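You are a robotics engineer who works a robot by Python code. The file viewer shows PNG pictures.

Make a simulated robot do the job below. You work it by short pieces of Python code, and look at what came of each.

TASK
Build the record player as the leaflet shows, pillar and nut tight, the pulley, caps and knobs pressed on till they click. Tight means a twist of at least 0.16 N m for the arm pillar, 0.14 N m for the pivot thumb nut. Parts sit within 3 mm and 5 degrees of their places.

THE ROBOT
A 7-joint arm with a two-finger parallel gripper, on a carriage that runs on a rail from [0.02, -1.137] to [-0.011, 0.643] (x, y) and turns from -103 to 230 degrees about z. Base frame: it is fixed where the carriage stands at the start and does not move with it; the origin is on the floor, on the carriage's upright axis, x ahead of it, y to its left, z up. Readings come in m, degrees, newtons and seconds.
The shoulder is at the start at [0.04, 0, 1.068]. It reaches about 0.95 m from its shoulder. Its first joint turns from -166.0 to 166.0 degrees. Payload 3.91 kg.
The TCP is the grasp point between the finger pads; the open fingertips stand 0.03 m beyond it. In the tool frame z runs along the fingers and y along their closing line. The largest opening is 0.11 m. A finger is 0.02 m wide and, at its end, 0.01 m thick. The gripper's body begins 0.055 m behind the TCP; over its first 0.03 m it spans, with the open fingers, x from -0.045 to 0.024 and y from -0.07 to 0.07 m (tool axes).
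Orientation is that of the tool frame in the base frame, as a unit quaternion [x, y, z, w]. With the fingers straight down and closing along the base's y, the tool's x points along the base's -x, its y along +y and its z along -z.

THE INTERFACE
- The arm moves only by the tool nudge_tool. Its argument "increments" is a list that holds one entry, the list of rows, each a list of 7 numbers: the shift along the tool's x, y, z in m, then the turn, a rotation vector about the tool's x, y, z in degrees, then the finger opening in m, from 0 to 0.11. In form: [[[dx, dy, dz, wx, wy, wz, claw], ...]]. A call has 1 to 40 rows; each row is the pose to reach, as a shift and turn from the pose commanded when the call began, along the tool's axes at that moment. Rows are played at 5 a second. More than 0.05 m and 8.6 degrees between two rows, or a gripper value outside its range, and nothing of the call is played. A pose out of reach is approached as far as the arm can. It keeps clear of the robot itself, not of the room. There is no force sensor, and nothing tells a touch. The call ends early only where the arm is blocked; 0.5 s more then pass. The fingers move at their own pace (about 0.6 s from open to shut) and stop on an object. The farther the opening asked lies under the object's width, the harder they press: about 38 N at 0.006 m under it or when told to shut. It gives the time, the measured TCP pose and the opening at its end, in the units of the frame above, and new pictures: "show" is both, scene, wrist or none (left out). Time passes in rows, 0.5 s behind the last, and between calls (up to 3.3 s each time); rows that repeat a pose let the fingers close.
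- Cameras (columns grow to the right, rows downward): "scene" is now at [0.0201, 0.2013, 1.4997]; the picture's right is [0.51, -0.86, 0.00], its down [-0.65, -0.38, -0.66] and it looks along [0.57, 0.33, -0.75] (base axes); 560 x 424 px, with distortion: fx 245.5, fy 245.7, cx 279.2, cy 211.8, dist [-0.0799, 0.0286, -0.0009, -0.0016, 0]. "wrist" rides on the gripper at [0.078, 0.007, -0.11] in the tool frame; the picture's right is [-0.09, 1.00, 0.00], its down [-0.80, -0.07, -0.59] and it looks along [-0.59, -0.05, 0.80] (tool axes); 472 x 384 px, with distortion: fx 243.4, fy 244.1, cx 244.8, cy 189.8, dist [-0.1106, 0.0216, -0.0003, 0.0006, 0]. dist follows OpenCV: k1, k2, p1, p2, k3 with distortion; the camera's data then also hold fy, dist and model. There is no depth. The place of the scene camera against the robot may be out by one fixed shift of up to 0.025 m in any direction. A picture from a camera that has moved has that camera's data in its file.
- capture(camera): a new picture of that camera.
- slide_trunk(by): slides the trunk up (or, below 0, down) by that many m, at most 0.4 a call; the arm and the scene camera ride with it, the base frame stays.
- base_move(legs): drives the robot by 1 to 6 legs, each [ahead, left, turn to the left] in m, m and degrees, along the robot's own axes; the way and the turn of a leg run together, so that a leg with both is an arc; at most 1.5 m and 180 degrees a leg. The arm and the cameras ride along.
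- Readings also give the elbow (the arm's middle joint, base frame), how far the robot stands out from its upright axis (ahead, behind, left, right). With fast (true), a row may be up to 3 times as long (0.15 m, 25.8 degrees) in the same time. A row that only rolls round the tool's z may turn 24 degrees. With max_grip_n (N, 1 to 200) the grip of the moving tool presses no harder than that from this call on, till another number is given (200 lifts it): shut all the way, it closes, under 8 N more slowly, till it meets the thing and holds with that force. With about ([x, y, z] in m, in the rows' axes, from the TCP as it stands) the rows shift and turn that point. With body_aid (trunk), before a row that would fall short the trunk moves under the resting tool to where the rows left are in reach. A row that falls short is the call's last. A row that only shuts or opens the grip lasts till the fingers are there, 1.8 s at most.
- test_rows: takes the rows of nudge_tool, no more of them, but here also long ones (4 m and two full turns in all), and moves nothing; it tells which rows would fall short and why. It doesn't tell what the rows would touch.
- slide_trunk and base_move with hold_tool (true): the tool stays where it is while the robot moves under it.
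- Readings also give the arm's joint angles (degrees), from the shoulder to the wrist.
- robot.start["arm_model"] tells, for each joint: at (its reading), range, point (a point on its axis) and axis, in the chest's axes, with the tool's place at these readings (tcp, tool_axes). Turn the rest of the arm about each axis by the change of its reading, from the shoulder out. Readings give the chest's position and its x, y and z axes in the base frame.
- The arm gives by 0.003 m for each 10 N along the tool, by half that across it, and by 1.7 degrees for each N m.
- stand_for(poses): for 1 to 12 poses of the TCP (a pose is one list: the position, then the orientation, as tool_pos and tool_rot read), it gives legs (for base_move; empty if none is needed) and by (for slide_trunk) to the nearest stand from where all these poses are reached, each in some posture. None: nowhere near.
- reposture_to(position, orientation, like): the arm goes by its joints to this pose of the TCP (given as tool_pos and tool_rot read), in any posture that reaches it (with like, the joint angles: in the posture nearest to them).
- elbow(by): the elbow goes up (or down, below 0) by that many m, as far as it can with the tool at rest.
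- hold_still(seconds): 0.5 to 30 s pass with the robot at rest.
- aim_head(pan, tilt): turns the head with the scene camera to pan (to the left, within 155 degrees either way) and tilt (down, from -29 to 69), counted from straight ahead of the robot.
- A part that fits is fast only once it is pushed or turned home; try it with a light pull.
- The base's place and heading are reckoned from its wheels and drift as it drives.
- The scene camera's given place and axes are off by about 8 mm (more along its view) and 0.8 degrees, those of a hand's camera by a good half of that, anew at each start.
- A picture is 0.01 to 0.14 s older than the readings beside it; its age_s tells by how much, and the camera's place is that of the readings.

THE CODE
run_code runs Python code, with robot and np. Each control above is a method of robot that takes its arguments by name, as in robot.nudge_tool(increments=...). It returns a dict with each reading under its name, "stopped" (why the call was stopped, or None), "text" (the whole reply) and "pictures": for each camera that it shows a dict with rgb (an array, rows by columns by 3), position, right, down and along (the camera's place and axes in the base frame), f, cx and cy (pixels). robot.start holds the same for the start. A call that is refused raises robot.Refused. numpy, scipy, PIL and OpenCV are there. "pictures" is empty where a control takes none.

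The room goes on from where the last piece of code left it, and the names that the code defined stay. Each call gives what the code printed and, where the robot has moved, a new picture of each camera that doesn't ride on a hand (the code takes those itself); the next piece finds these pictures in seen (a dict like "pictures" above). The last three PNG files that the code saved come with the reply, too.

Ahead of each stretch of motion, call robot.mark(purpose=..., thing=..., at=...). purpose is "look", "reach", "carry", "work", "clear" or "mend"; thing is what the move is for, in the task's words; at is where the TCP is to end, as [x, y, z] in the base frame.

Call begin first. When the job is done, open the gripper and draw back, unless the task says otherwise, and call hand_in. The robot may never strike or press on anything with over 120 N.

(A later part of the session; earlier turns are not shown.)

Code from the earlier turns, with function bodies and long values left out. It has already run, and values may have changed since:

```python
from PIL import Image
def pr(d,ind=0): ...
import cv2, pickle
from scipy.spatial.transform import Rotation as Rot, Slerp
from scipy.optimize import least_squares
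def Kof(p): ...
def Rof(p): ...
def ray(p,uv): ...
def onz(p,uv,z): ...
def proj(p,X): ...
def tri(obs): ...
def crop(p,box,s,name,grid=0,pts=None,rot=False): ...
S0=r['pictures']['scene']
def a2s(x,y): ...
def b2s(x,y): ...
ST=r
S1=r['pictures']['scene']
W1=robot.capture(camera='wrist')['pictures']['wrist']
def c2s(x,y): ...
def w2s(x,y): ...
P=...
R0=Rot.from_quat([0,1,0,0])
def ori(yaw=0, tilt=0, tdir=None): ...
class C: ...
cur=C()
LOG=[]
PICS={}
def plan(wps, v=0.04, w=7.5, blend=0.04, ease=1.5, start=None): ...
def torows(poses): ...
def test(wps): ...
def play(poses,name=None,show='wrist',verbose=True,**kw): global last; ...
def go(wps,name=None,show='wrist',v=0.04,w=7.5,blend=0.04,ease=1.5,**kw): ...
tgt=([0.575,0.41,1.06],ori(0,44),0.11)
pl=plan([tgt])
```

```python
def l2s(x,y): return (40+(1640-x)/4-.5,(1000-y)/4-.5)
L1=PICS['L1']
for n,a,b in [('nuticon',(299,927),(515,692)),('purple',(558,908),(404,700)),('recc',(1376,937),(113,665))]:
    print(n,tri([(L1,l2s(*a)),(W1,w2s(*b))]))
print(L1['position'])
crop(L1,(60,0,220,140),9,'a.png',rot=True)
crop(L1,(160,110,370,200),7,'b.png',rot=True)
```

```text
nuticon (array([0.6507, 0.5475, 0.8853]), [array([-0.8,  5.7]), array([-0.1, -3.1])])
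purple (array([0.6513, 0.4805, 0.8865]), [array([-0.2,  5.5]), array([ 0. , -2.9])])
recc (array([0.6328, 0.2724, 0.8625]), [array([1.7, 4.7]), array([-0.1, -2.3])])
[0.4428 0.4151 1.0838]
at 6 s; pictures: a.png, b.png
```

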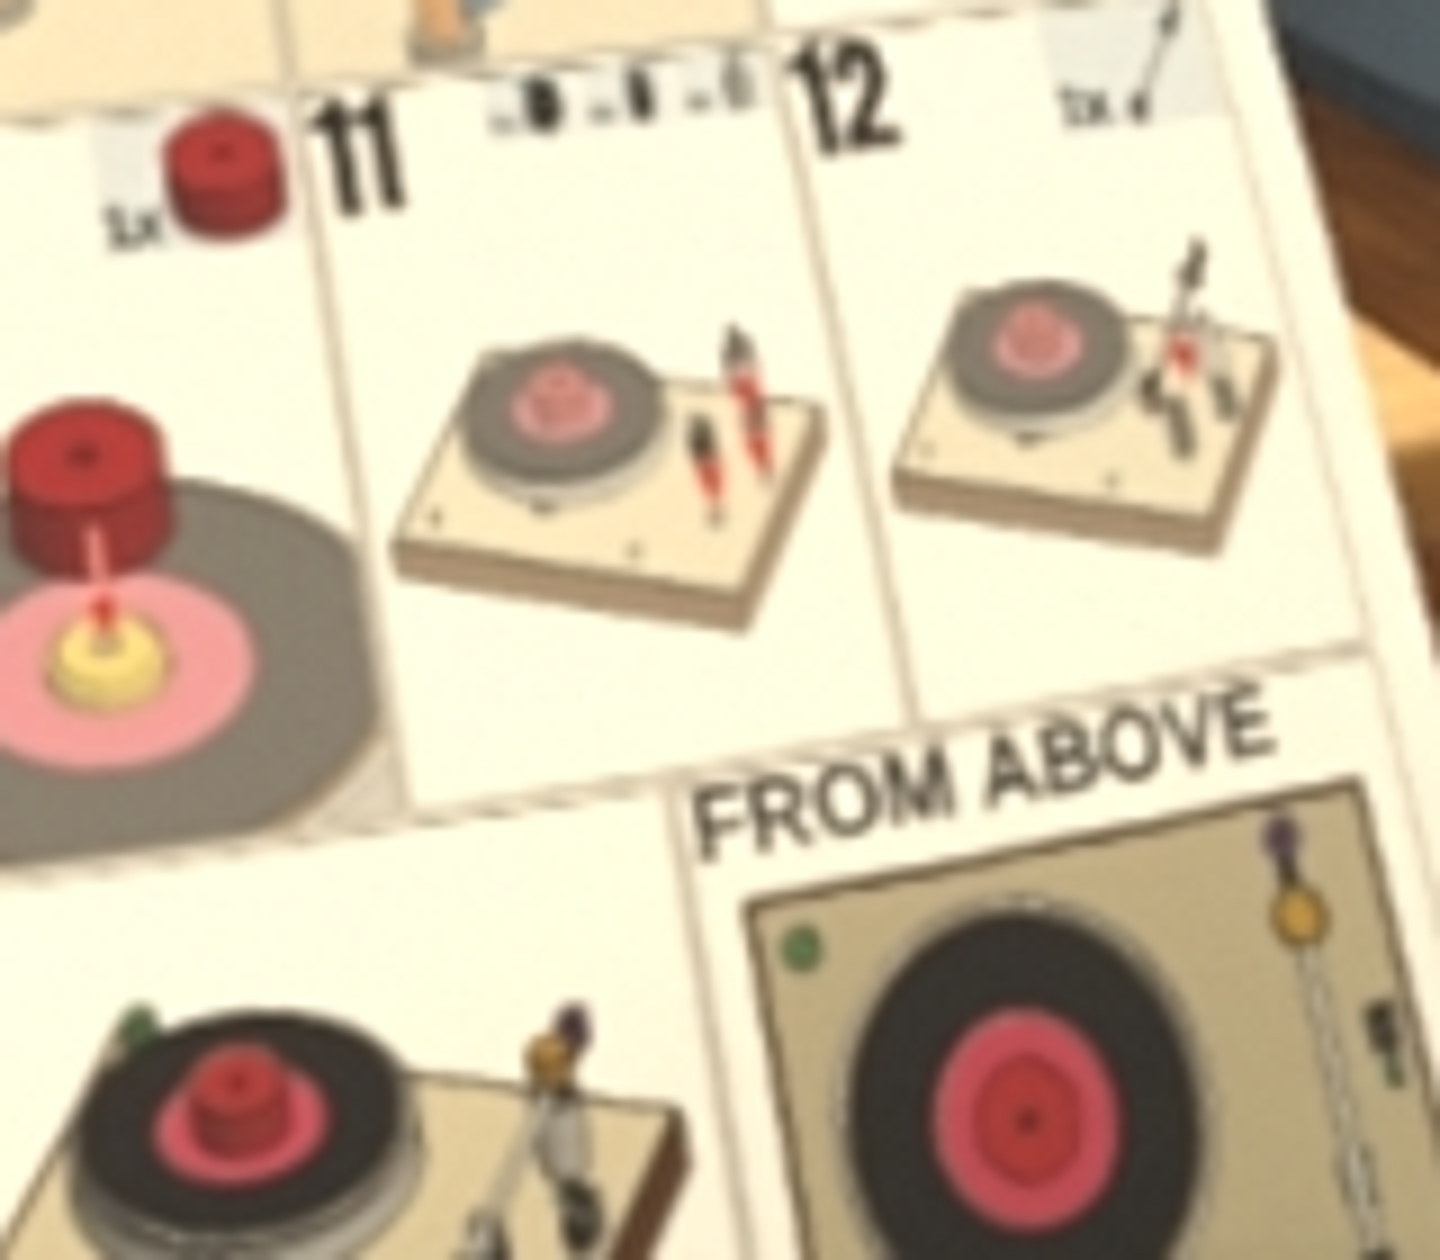

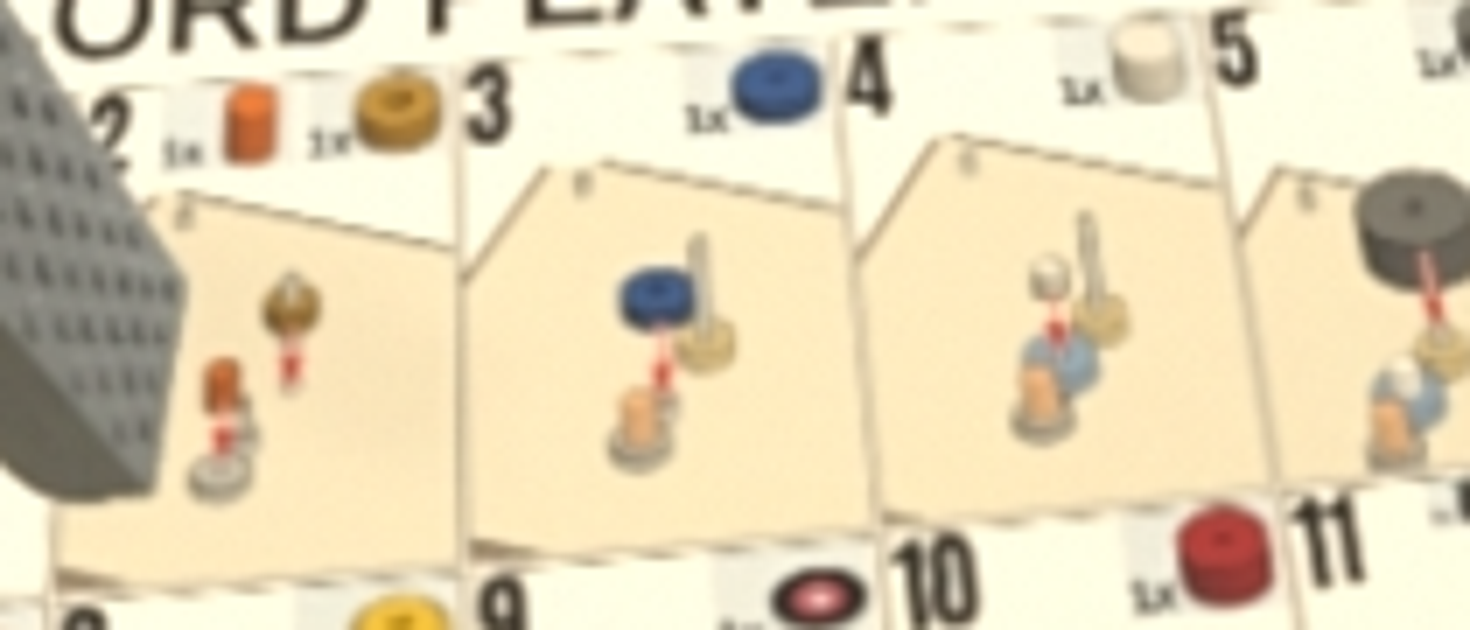

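```python
def snap(name):
    p=robot.capture(camera='wrist')['pictures']['wrist']
    if name in PICS:
        q=PICS[name]
        for k in ('tp','tR','cp','cR','gap'): 
            if k in q: p[k]=q[k]
        print('recapture d', np.array(p['position'])-np.array(q['position']), 'img diff',np.abs(p['rgb'].astype(float)-q['rgb']).mean(), p['age_s'],q['age_s'])
    return p
q=snap('L1')
tgt=([0.595,0.385,0.95],ori(0,27),0.11)
robot.mark(purpose='look',thing='leaflet, last row',at=tgt[0])
go([tgt],'L2')
q=snap('L2')
crop(PICS['L2'],(0,0,472,250),4,'a.png',rot=True)
```

```text
recapture d [0. 0. 0.] img diff 1.1077069356167608 0.036 0.036
L2 t 7.3 pos [0.5948 0.3841 0.9492] err mm [-0.2 -0.9 -0.8] rot err [0.06 0.04 0.25] gap 0.1101 J [25.2, 34.9, -2.3, 99.6, 33.5, 24.9, -55.4] chest z 1.0673
recapture d [0. 0. 0.] img diff 1.7440854519774012 0.023 0.023
at 7 s; pictures: scene, a.png
```

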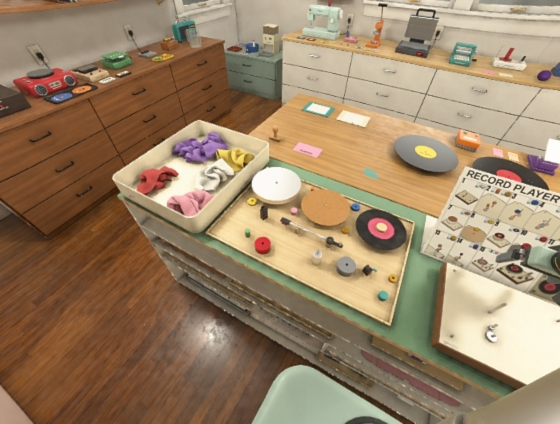

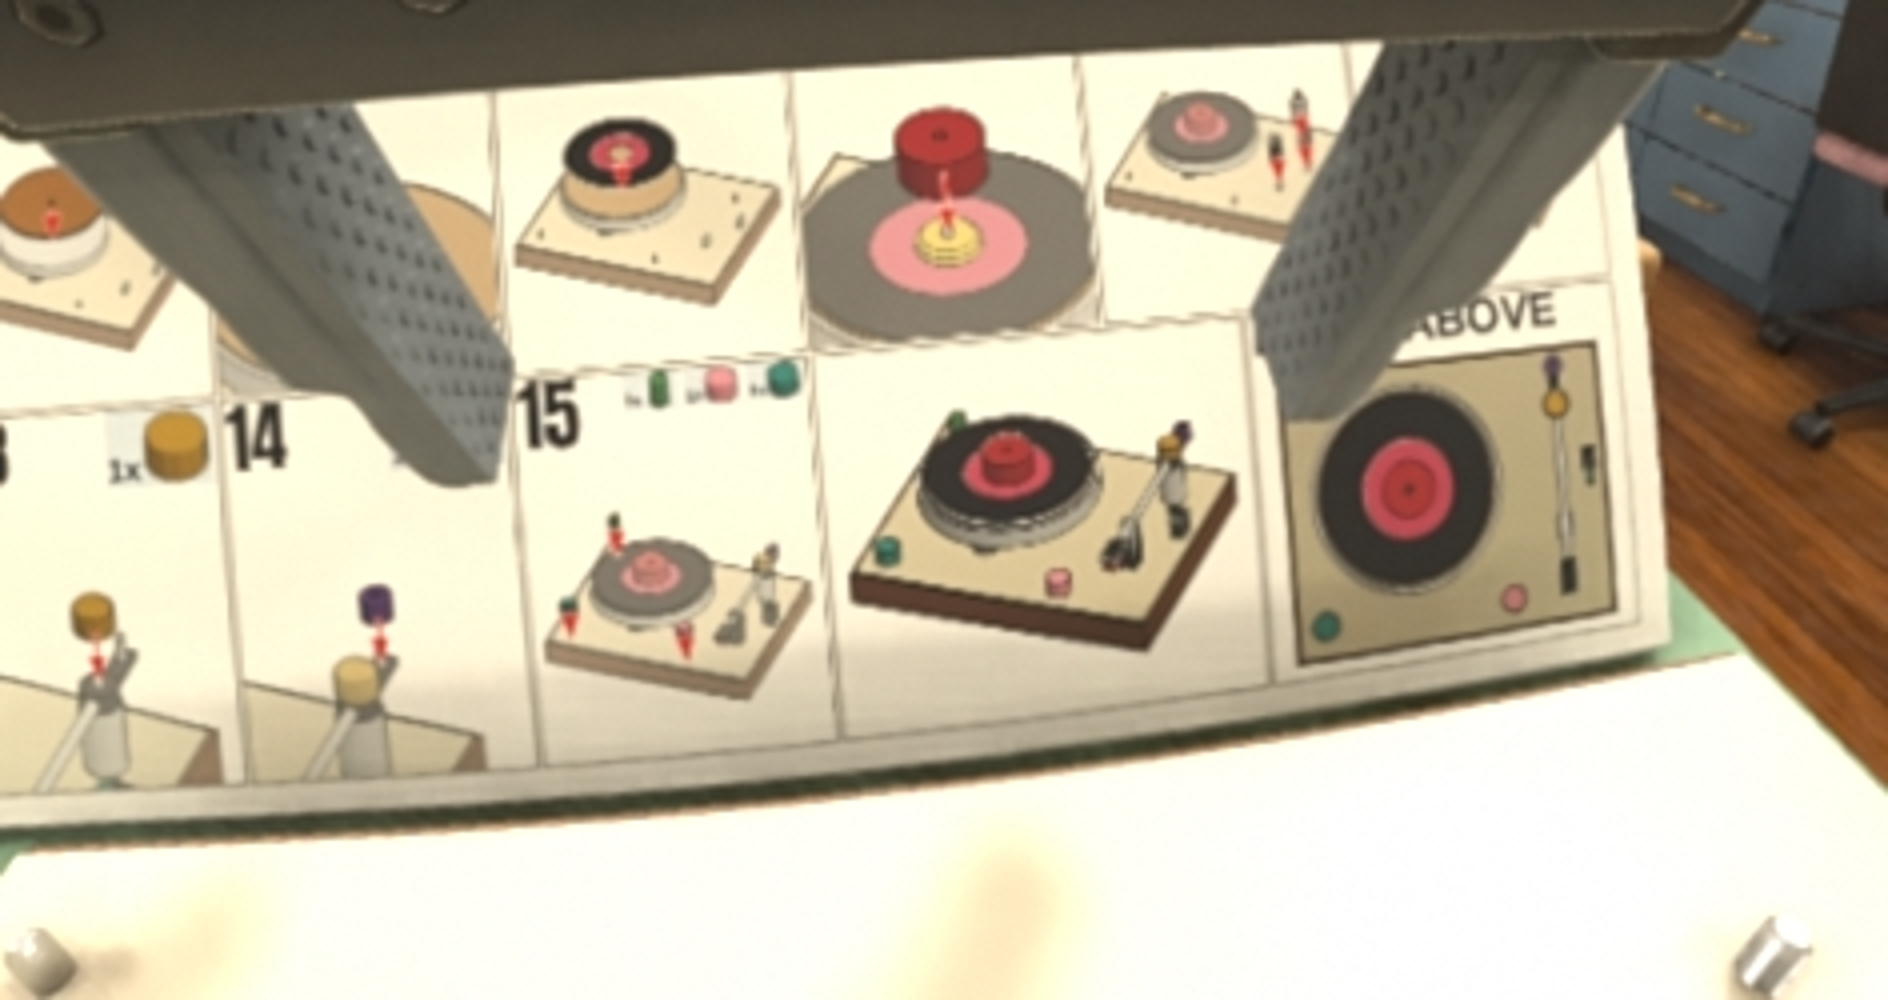

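```python
def avg(name,n=4):
    q=PICS[name]; a=[robot.capture(camera='wrist')['pictures']['wrist']['rgb'].astype(np.float32) for i in range(n)]
    q['f32']=np.mean(a,0); q['rgb']=np.clip(q['f32']+.5,0,255).astype(np.uint8); return q
avg('L2')
print(onz(S1,(311.5,188.5),0.835),onz(S1,(306,193),0.83))
wp=[([0.55,0.62,1.02],ori(30,10),0.11),([0.655,0.93,1.02],ori(70,0),0.11)]
test(wp)
robot.mark(purpose='reach',thing='motor pulley',at=wp[-1][0])
go(wp,'T1',blend=0.1); avg('T1')
crop(PICS['T1'],(0,0,472,250),4,'a.png',grid=20)
```

```text
[0.6833 1.0709 0.835 ] [0.6545 1.0805 0.83  ]
every row is in reach
T1 t 11.1 pos [0.6544 0.9302 1.018 ] err mm [-0.6  0.2 -2. ] rot err [-0.09 -0.07  0.05] gap 0.1101 J [-25.3, 55.5, 2.4, 45.0, -2.2, 79.5, -43.2] chest z 1.0674
at 11 s; pictures: scene, a.png
```

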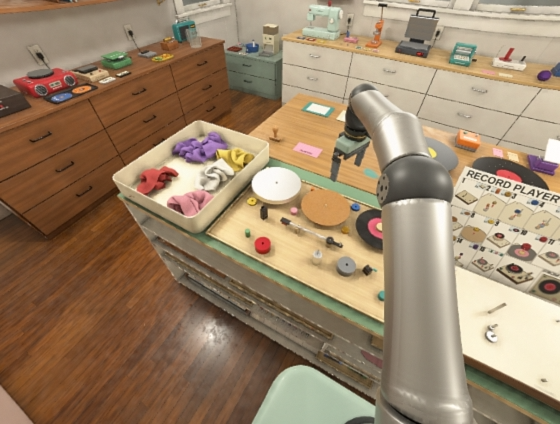

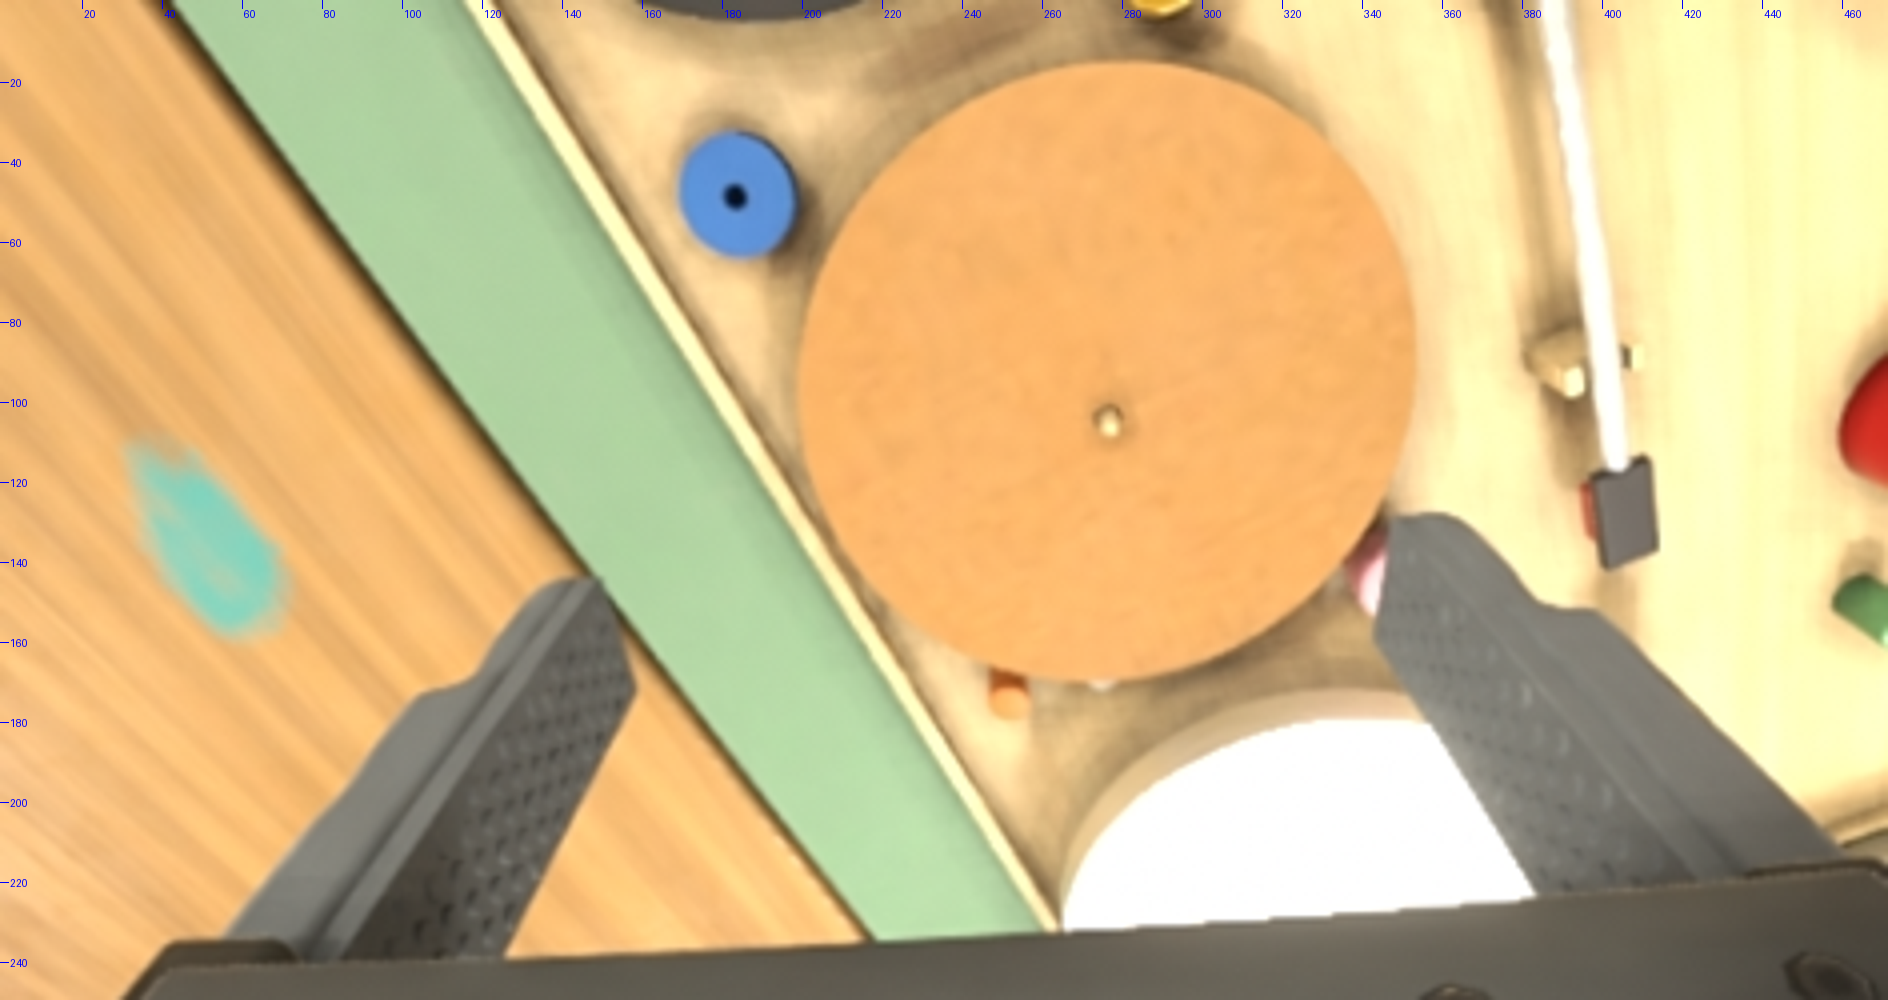

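```python
from scipy.ndimage import map_coordinates, gaussian_filter
def samp(p,uv):
    im=p.get('f32',None)
    if im is None: im=p['rgb'].astype(np.float32)
    uv=np.array(uv); sh=uv.shape[:-1]; uv=uv.reshape(-1,2)
    return np.stack([map_coordinates(im[...,c],[uv[:,1],uv[:,0]],order=3,mode='nearest') for c in range(3)],-1).reshape(*sh,3)
def rectify(p,o,e1,e2,n1,n2,res):
    g1,g2=np.meshgrid(np.arange(n1)*res,np.arange(n2)*res)
    X=o+g1[...,None]*e1+g2[...,None]*e2
    uv=proj(p,X.reshape(-1,3)).reshape(n2,n1,2)
    h,w=p['rgb'].shape[:2]
    ok=(uv[...,0]>0)&(uv[...,0]<w-1)&(uv[...,1]>0)&(uv[...,1]<h-1)&(((X-p['position'])@np.array(p['along']))>0.02)
    return np.clip(samp(p,uv),0,255)*ok[...,None],uv,ok
# gripper mask for open fingers
GM=np.zeros((384,472),np.uint8)
cv2.fillPoly(GM,[np.array([(52,236),(100,170),(118,162),(134,141),(153,141),(163,172),(131,234),(378,218),(340,160),(343,125),(365,124),(387,147),(402,149),(462,210),(472,210),(472,384),(0,384),(0,250),(38,230)],np.int32)],1)
e2=-np.array([0.47,0,0.883]); e2/=np.linalg.norm(e2); e1=np.array([0,-1.,0]); o=np.array([0.651,0.64,0.886])-e2*0.22
RL={}
for n in ['L1','L2','W1']:
    im,uv,ok=rectify(PICS[n],o,e1,e2,900,660,0.0005)
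    m=ok&(GM[np.clip(uv[...,1],0,383).astype(int),np.clip(uv[...,0],0,471).astype(int)]==0)
    RL[n]=(im,uv,m)
Image.fromarray(np.vstack([(RL[n][0]*RL[n][2][...,None]).astype(np.uint8) for n in RL])).save('a.png')
for n in ['L1','L2','T1','W1']:
    p=PICS[n]; Rc=Rof(p); print(n,p['tR'].inv().apply(p['position']-p['tp']),(p['tR'].inv().as_matrix()@Rc).T.ravel())
```

```text
L1 [ 0.0783  0.0056 -0.1088] [-0.0872  0.9962 -0.0008 -0.8006 -0.0706 -0.595  -0.5928 -0.0513  0.8037]
L2 [ 0.0783  0.0069 -0.1096] [-0.0884  0.9961  0.0001 -0.7998 -0.0709 -0.596  -0.5937 -0.0528  0.803 ]
T1 [ 0.0774  0.0073 -0.1099] [-0.0906  0.9959 -0.0005 -0.8019 -0.0733 -0.593  -0.5906 -0.0533  0.8052]
W1 [ 0.0785  0.0072 -0.1085] [-0.0882  0.9961  0.0003 -0.8014 -0.0708 -0.594  -0.5916 -0.0526  0.8045]
at 11 s; pictures: a.png
```

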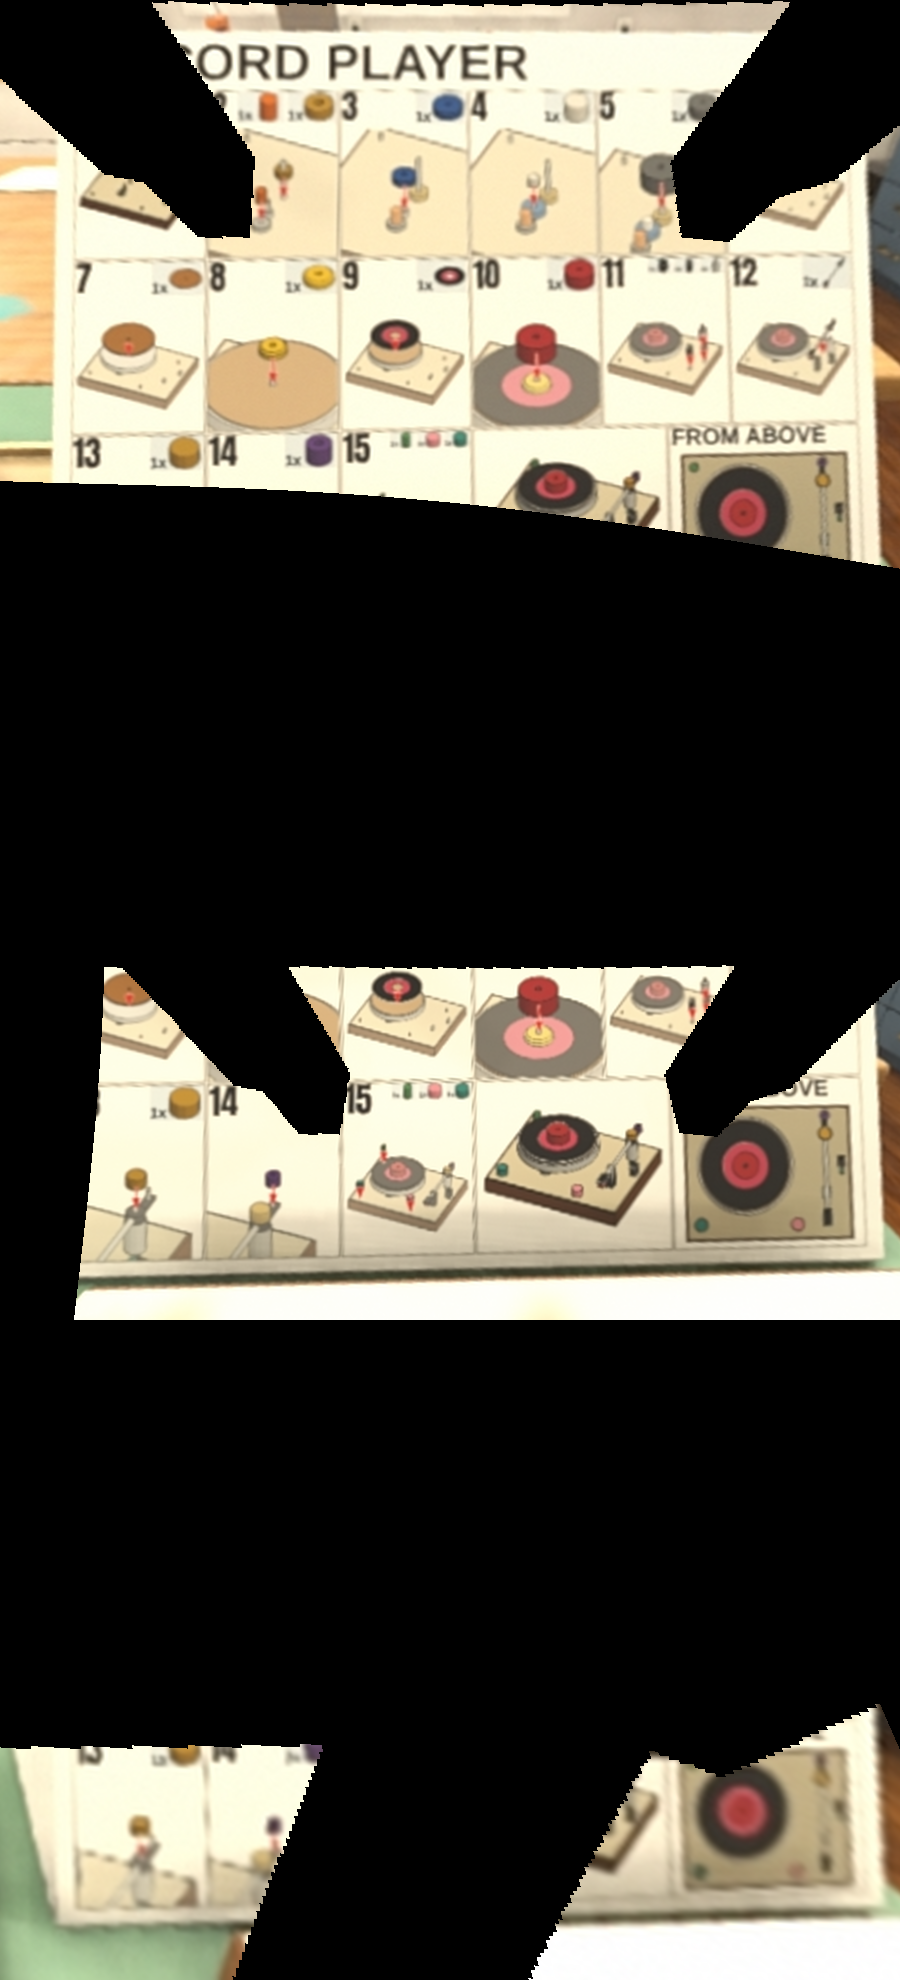

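```python
def gray(im): return (im@np.array([.3,.4,.3])).astype(np.float32)
def match(a,b,pt,hs=22,sr=26,blur=0):
    x,y=pt; A=gray(RL[a][0]);B=gray(RL[b][0])
    if blur: A=gaussian_filter(A,blur)
    if y-hs-sr<0 or x-hs-sr<0 or y+hs+sr>=A.shape[0] or x+hs+sr>=A.shape[1]: return None
    if not RL[a][2][y-hs:y+hs+1,x-hs:x+hs+1].all(): return None
    T=A[y-hs:y+hs+1,x-hs:x+hs+1]; Sx=B[y-hs-sr:y+hs+sr+1,x-hs-sr:x+hs+sr+1]
    c=cv2.matchTemplate(Sx,T,cv2.TM_CCOEFF_NORMED); j,i=np.unravel_index(c.argmax(),c.shape)
    if c.max()<0.88 or i in(0,2*sr) or j in (0,2*sr): return None
    dx=0.5*(c[j,i-1]-c[j,i+1])/(c[j,i-1]-2*c[j,i]+c[j,i+1]); dy=0.5*(c[j-1,i]-c[j+1,i])/(c[j-1,i]-2*c[j,i]+c[j+1,i])
    X,Y=x+i-sr+dx,y+j-sr+dy
    if not RL[b][2][int(Y)-hs:int(Y)+hs+1,int(X)-hs:int(X)+hs+1].all(): return None
    return X,Y
def r2uv(n,xy): return proj(PICS[n],o+xy[0]*0.0005*e1+xy[1]*0.0005*e2)
cs=cv2.goodFeaturesToTrack(gaussian_filter(gray(RL['L2'][0]),2),150,0.02,16,mask=cv2.erode(RL['L2'][2].astype(np.uint8),np.ones((33,33))),blockSize=15)[:,0].astype(int)
PTS={}
for k,pt in enumerate(cs):
    if pt[1]>590: continue
    ob={'L2':r2uv('L2',pt)}
    m=match('L2','L1',pt,hs=15,blur=0.8)
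    if m: ob['L1']=r2uv('L1',m)
    m=match('L2','W1',pt,hs=15,blur=2)
    if m: ob['W1']=r2uv('W1',m)
    if len(ob)>1: PTS['lf%d'%k]=ob
print(len(PTS),sum('W1' in v for v in PTS.values()),sum(len(v)==3 for v in PTS.values()))
S1=robot.capture(camera='scene')['pictures']['scene'] if False else S1
crop(W1,(210,130,472,240),7,'a.png',grid=10)
crop(W1,(0,0,130,190),7,'b.png',grid=10)
```

```text
76 24 6
at 11 s; pictures: a.png, b.png
```

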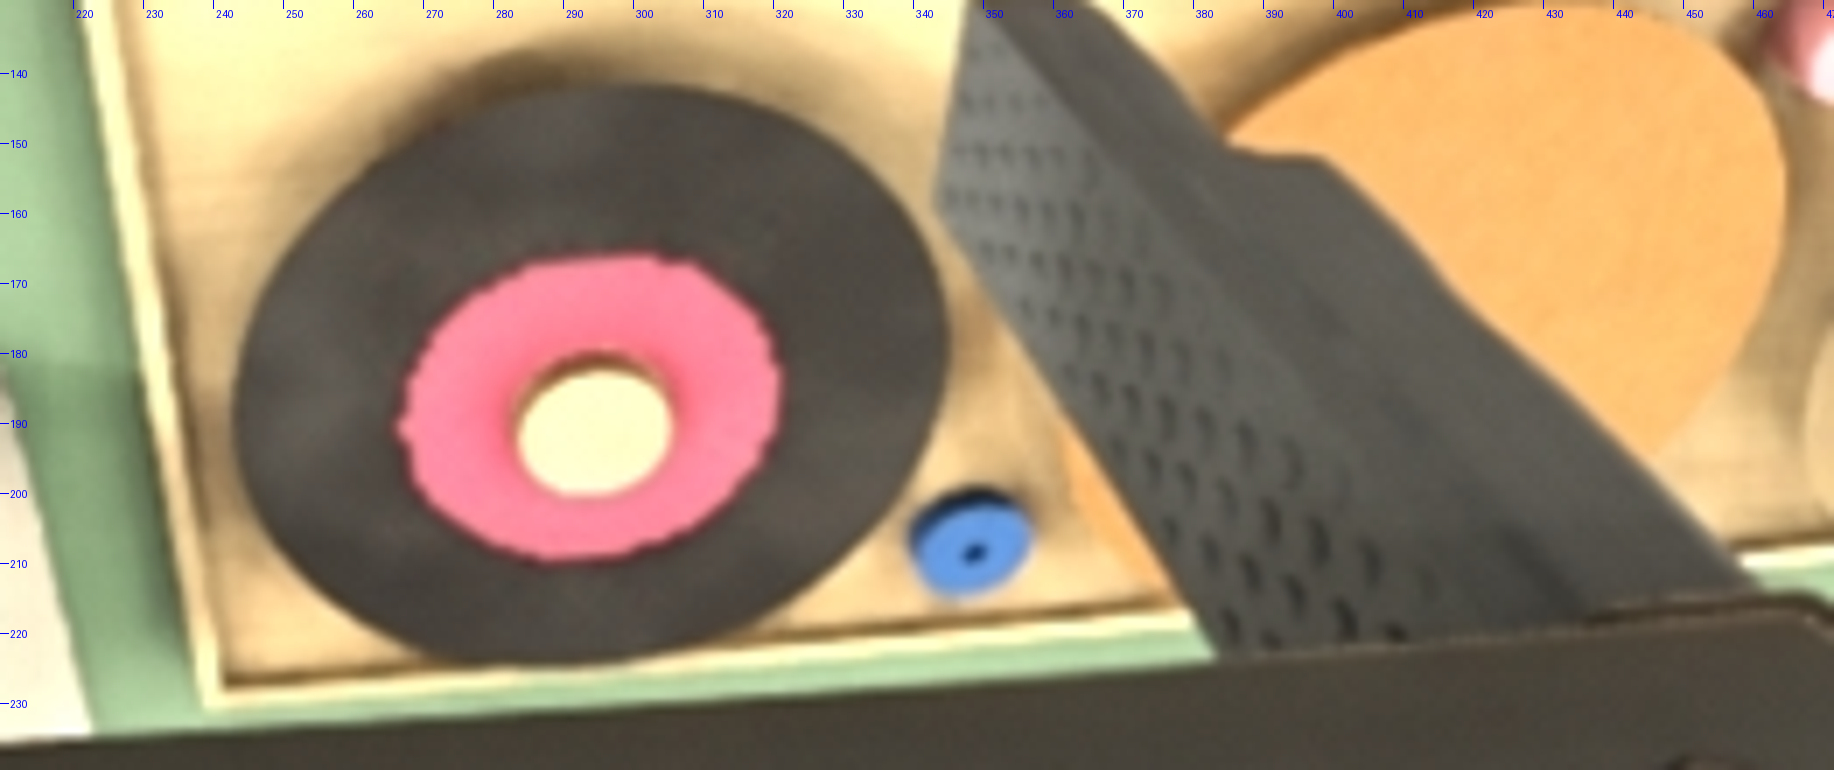

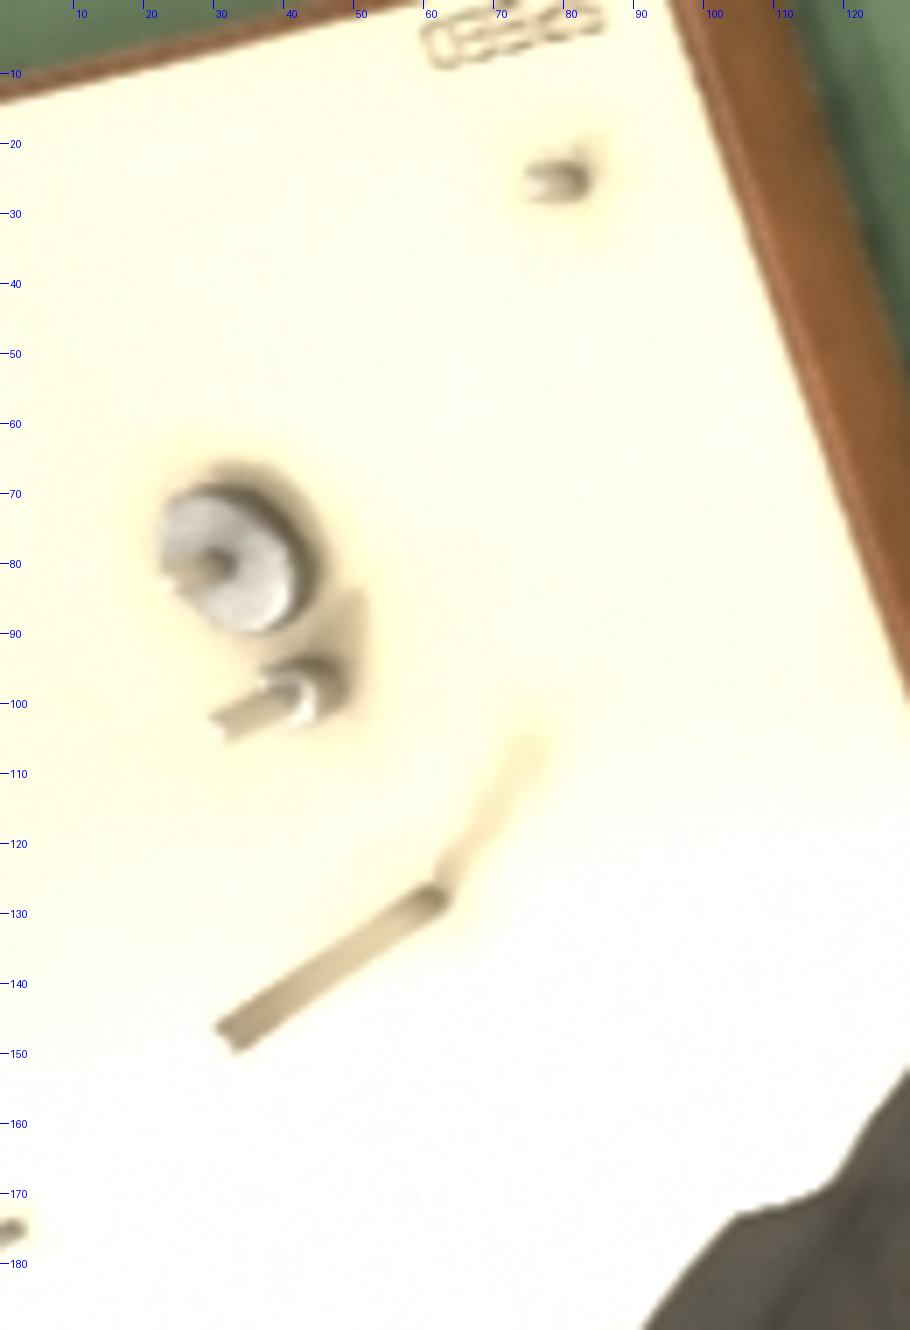

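```python
def edges(p,uv,nrm,half=3.0,minc=12,wts=None,pick='max'):
    t=np.arange(-half-1,half+1.01,0.25)
    tg=np.c_[-nrm[:,1],nrm[:,0]]
    Q=sum(samp(p,uv[:,None]+t[None,:,None]*nrm[:,None]+k*tg[:,None]) for k in(-0.6,0,0.6))/3
    D=(Q[:,4:]-Q[:,:-4]); tt=t[2:-2]
    g=np.linalg.norm(D,axis=2) if wts is None else np.maximum(D@np.array(wts,float),0)
    out=[];idx=[]
    h,w=p['rgb'].shape[:2]
    for i in range(len(uv)):
        k=g[i].argmax()
        if k in(0,len(tt)-1) or g[i,k]<minc: continue
        a=k
        while a>0 and g[i,a-1]>0.5*g[i,k]: a-=1
        b=k
        while b<len(tt)-1 and g[i,b+1]>0.5*g[i,k]: b+=1
        ww=g[i,a:b+1]-0.5*g[i,k]; s=(ww*tt[a:b+1]).sum()/ww.sum()
        q=uv[i]+s*nrm[i]
        if 1<q[0]<w-2 and 1<q[1]<h-2: out.append(q); idx.append(i)
    return np.array(out).reshape(-1,2),np.array(idx,int)
def circ3(c,ang):
    a=np.radians(ang); return np.c_[c[0]+c[3]*np.cos(a),c[1]+c[3]*np.sin(a),np.full(len(a),c[2])]
def cedges(p,c,ang=None,half=3.0,mask=None,**kw):
    if ang is None: ang=np.arange(0,360,6.)
    ang=np.array(ang,float); uv=proj(p,circ3(c,ang)); c2=list(c);c2[3]=c[3]*1.01
    tg=proj(p,circ3(c,ang+0.5))-uv; n=np.c_[tg[:,1],-tg[:,0]]; n/=np.linalg.norm(n,axis=1)[:,None]
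    n*=np.sign(((proj(p,circ3(c2,ang))-uv)*n).sum(1))[:,None]
    h,w=p['rgb'].shape[:2]; ok=(uv[:,0]>2)&(uv[:,0]<w-3)&(uv[:,1]>2)&(uv[:,1]<h-3)
    if mask is not None: ok&=mask[np.clip(uv[:,1],0,h-1).astype(int),np.clip(uv[:,0],0,w-1).astype(int)]==0
    if not ok.any(): return np.zeros((0,2))
    return edges(p,uv[ok],n[ok],half,**kw)[0]
def ledges(p,a,b,n=20,half=2.5,**kw):
    # straight 3D line between pixels a and b
    d=ray(p,[a,b]); t=np.linspace(0,1,n)[:,None]; uv=proj(p,np.array(p['position'])+d[0]*(1-t)+d[1]*t)
    tg=np.gradient(uv,axis=0); nr=np.c_[tg[:,1],-tg[:,0]]; nr/=np.linalg.norm(nr,axis=1)[:,None]
    return edges(p,uv,nr,half,**kw)[0]
def cres(p,c,uv):
    X=onz(p,uv,c[2]).reshape(-1,3); d=X[:,:2]-c[:2]; a=np.degrees(np.arctan2(d[:,1],d[:,0]))
    q=proj(p,circ3(c,a)).reshape(-1,2); tg=proj(p,circ3(c,a+0.2)).reshape(-1,2)-q; n=np.c_[tg[:,1],-tg[:,0]]; n/=np.linalg.norm(n,axis=1)[:,None]
    return ((uv-q)*n).sum(1)
def fitc_z(p,uv,z):
    X=onz(p,np.array(uv,float),z)[:,:2]; s=np.linalg.lstsq(np.c_[2*X,np.ones(len(X))],(X**2).sum(1),rcond=None)[0]
    return np.array([s[0],s[1],z,np.sqrt(s[2]+s[0]**2+s[1]**2)])
def trace(p,uv0,z,ang=None,half=2.5,mask=None,it=2,**kw):
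    c=fitc_z(p,uv0,z)
    for i in range(it):
        e=cedges(p,c,ang,half,mask,**kw)
        s=least_squares(lambda x:cres(p,np.array([x[0],x[1],z,x[2]]),e),c[[0,1,3]],loss='soft_l1',f_scale=0.3,x_scale=1e-3); c=np.array([s.x[0],s.x[1],z,s.x[2]])
    r=cres(p,c,e); keep=np.abs(r)<max(0.6,2.5*np.median(np.abs(r))*1.48)
    return c,e[keep]
GMd=cv2.dilate(GM,np.ones((5,5)))
T1=PICS['T1']; PICS['S1']=S1
S1b=robot.capture(camera='scene')['pictures']['scene']; PICS['S1b']=S1b
CIR={}
def addc(name,pic,uv0,z,**kw):
    p=PICS[pic]; c,e=trace(p,uv0,z,**kw); CIR.setdefault(name,{'c':c,'obs':{}})['obs'][pic]=e; print(name,pic,c,len(e),np.round(cres(p,c,e).std(),2))
addc('mat','T1',[(199,98),(280,15),(353.5,85),(275,169)],0.835,mask=GMd)
addc('mat','W1',[(390,144),(430,130),(460,143),(464,160),(450,188),(364,200)],0.835,mask=GMd)
addc('mat','S1',[(300.2,204),(325,189.3),(349.3,208),(328,225)],0.848)
addc('rec','W1',[(243,190),(297,141.5),(345,178),(290,224.5)],0.835,mask=GMd)
addc('rec','S1',[(355,224),(378,208.5),(405.5,233),(385,249)],0.848)
addc('recpost','W1',[(283.5,193),(295,182.3),(305.5,190),(294,200.3)],0.84,ang=np.arange(0,360,15),half=1.5)
addc('blue','T1',[(169.3,47),(183,32.5),(198,49),(185,63.5)],0.815,ang=np.arange(0,360,12),half=1.5)
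addc('blue','W1',[(340,209),(349,201),(357,206),(346,215)],0.815,ang=np.arange(0,360,20),half=1.5)
crop(T1,(150,0,400,240),5,'a.png',pts=np.vstack([CIR[k]['obs']['T1'] for k in CIR if 'T1' in CIR[k]['obs']]))
crop(W1,(210,120,472,240),6,'b.png',pts=np.vstack([CIR[k]['obs']['W1'] for k in CIR if 'W1' in CIR[k]['obs']]))
```

```text
mat T1 [0.6242 0.9558 0.835  0.0929] 52 0.12
mat W1 [0.6255 0.9737 0.835  0.0926] 26 0.21
mat S1 [0.6156 0.9856 0.848  0.09  ] 51 0.37
rec W1 [0.6267 0.7608 0.835  0.0892] 38 0.12
rec S1 [0.6129 0.7814 0.848  0.0858] 49 0.17
recpost W1 [0.6297 0.7614 0.84   0.0188] 24 0.08
blue T1 [0.6974 0.8554 0.815  0.0168] 27 0.14
blue W1 [0.7009 0.8757 0.815  0.0166] 16 0.1
at 11 s; pictures: a.png, b.png
```

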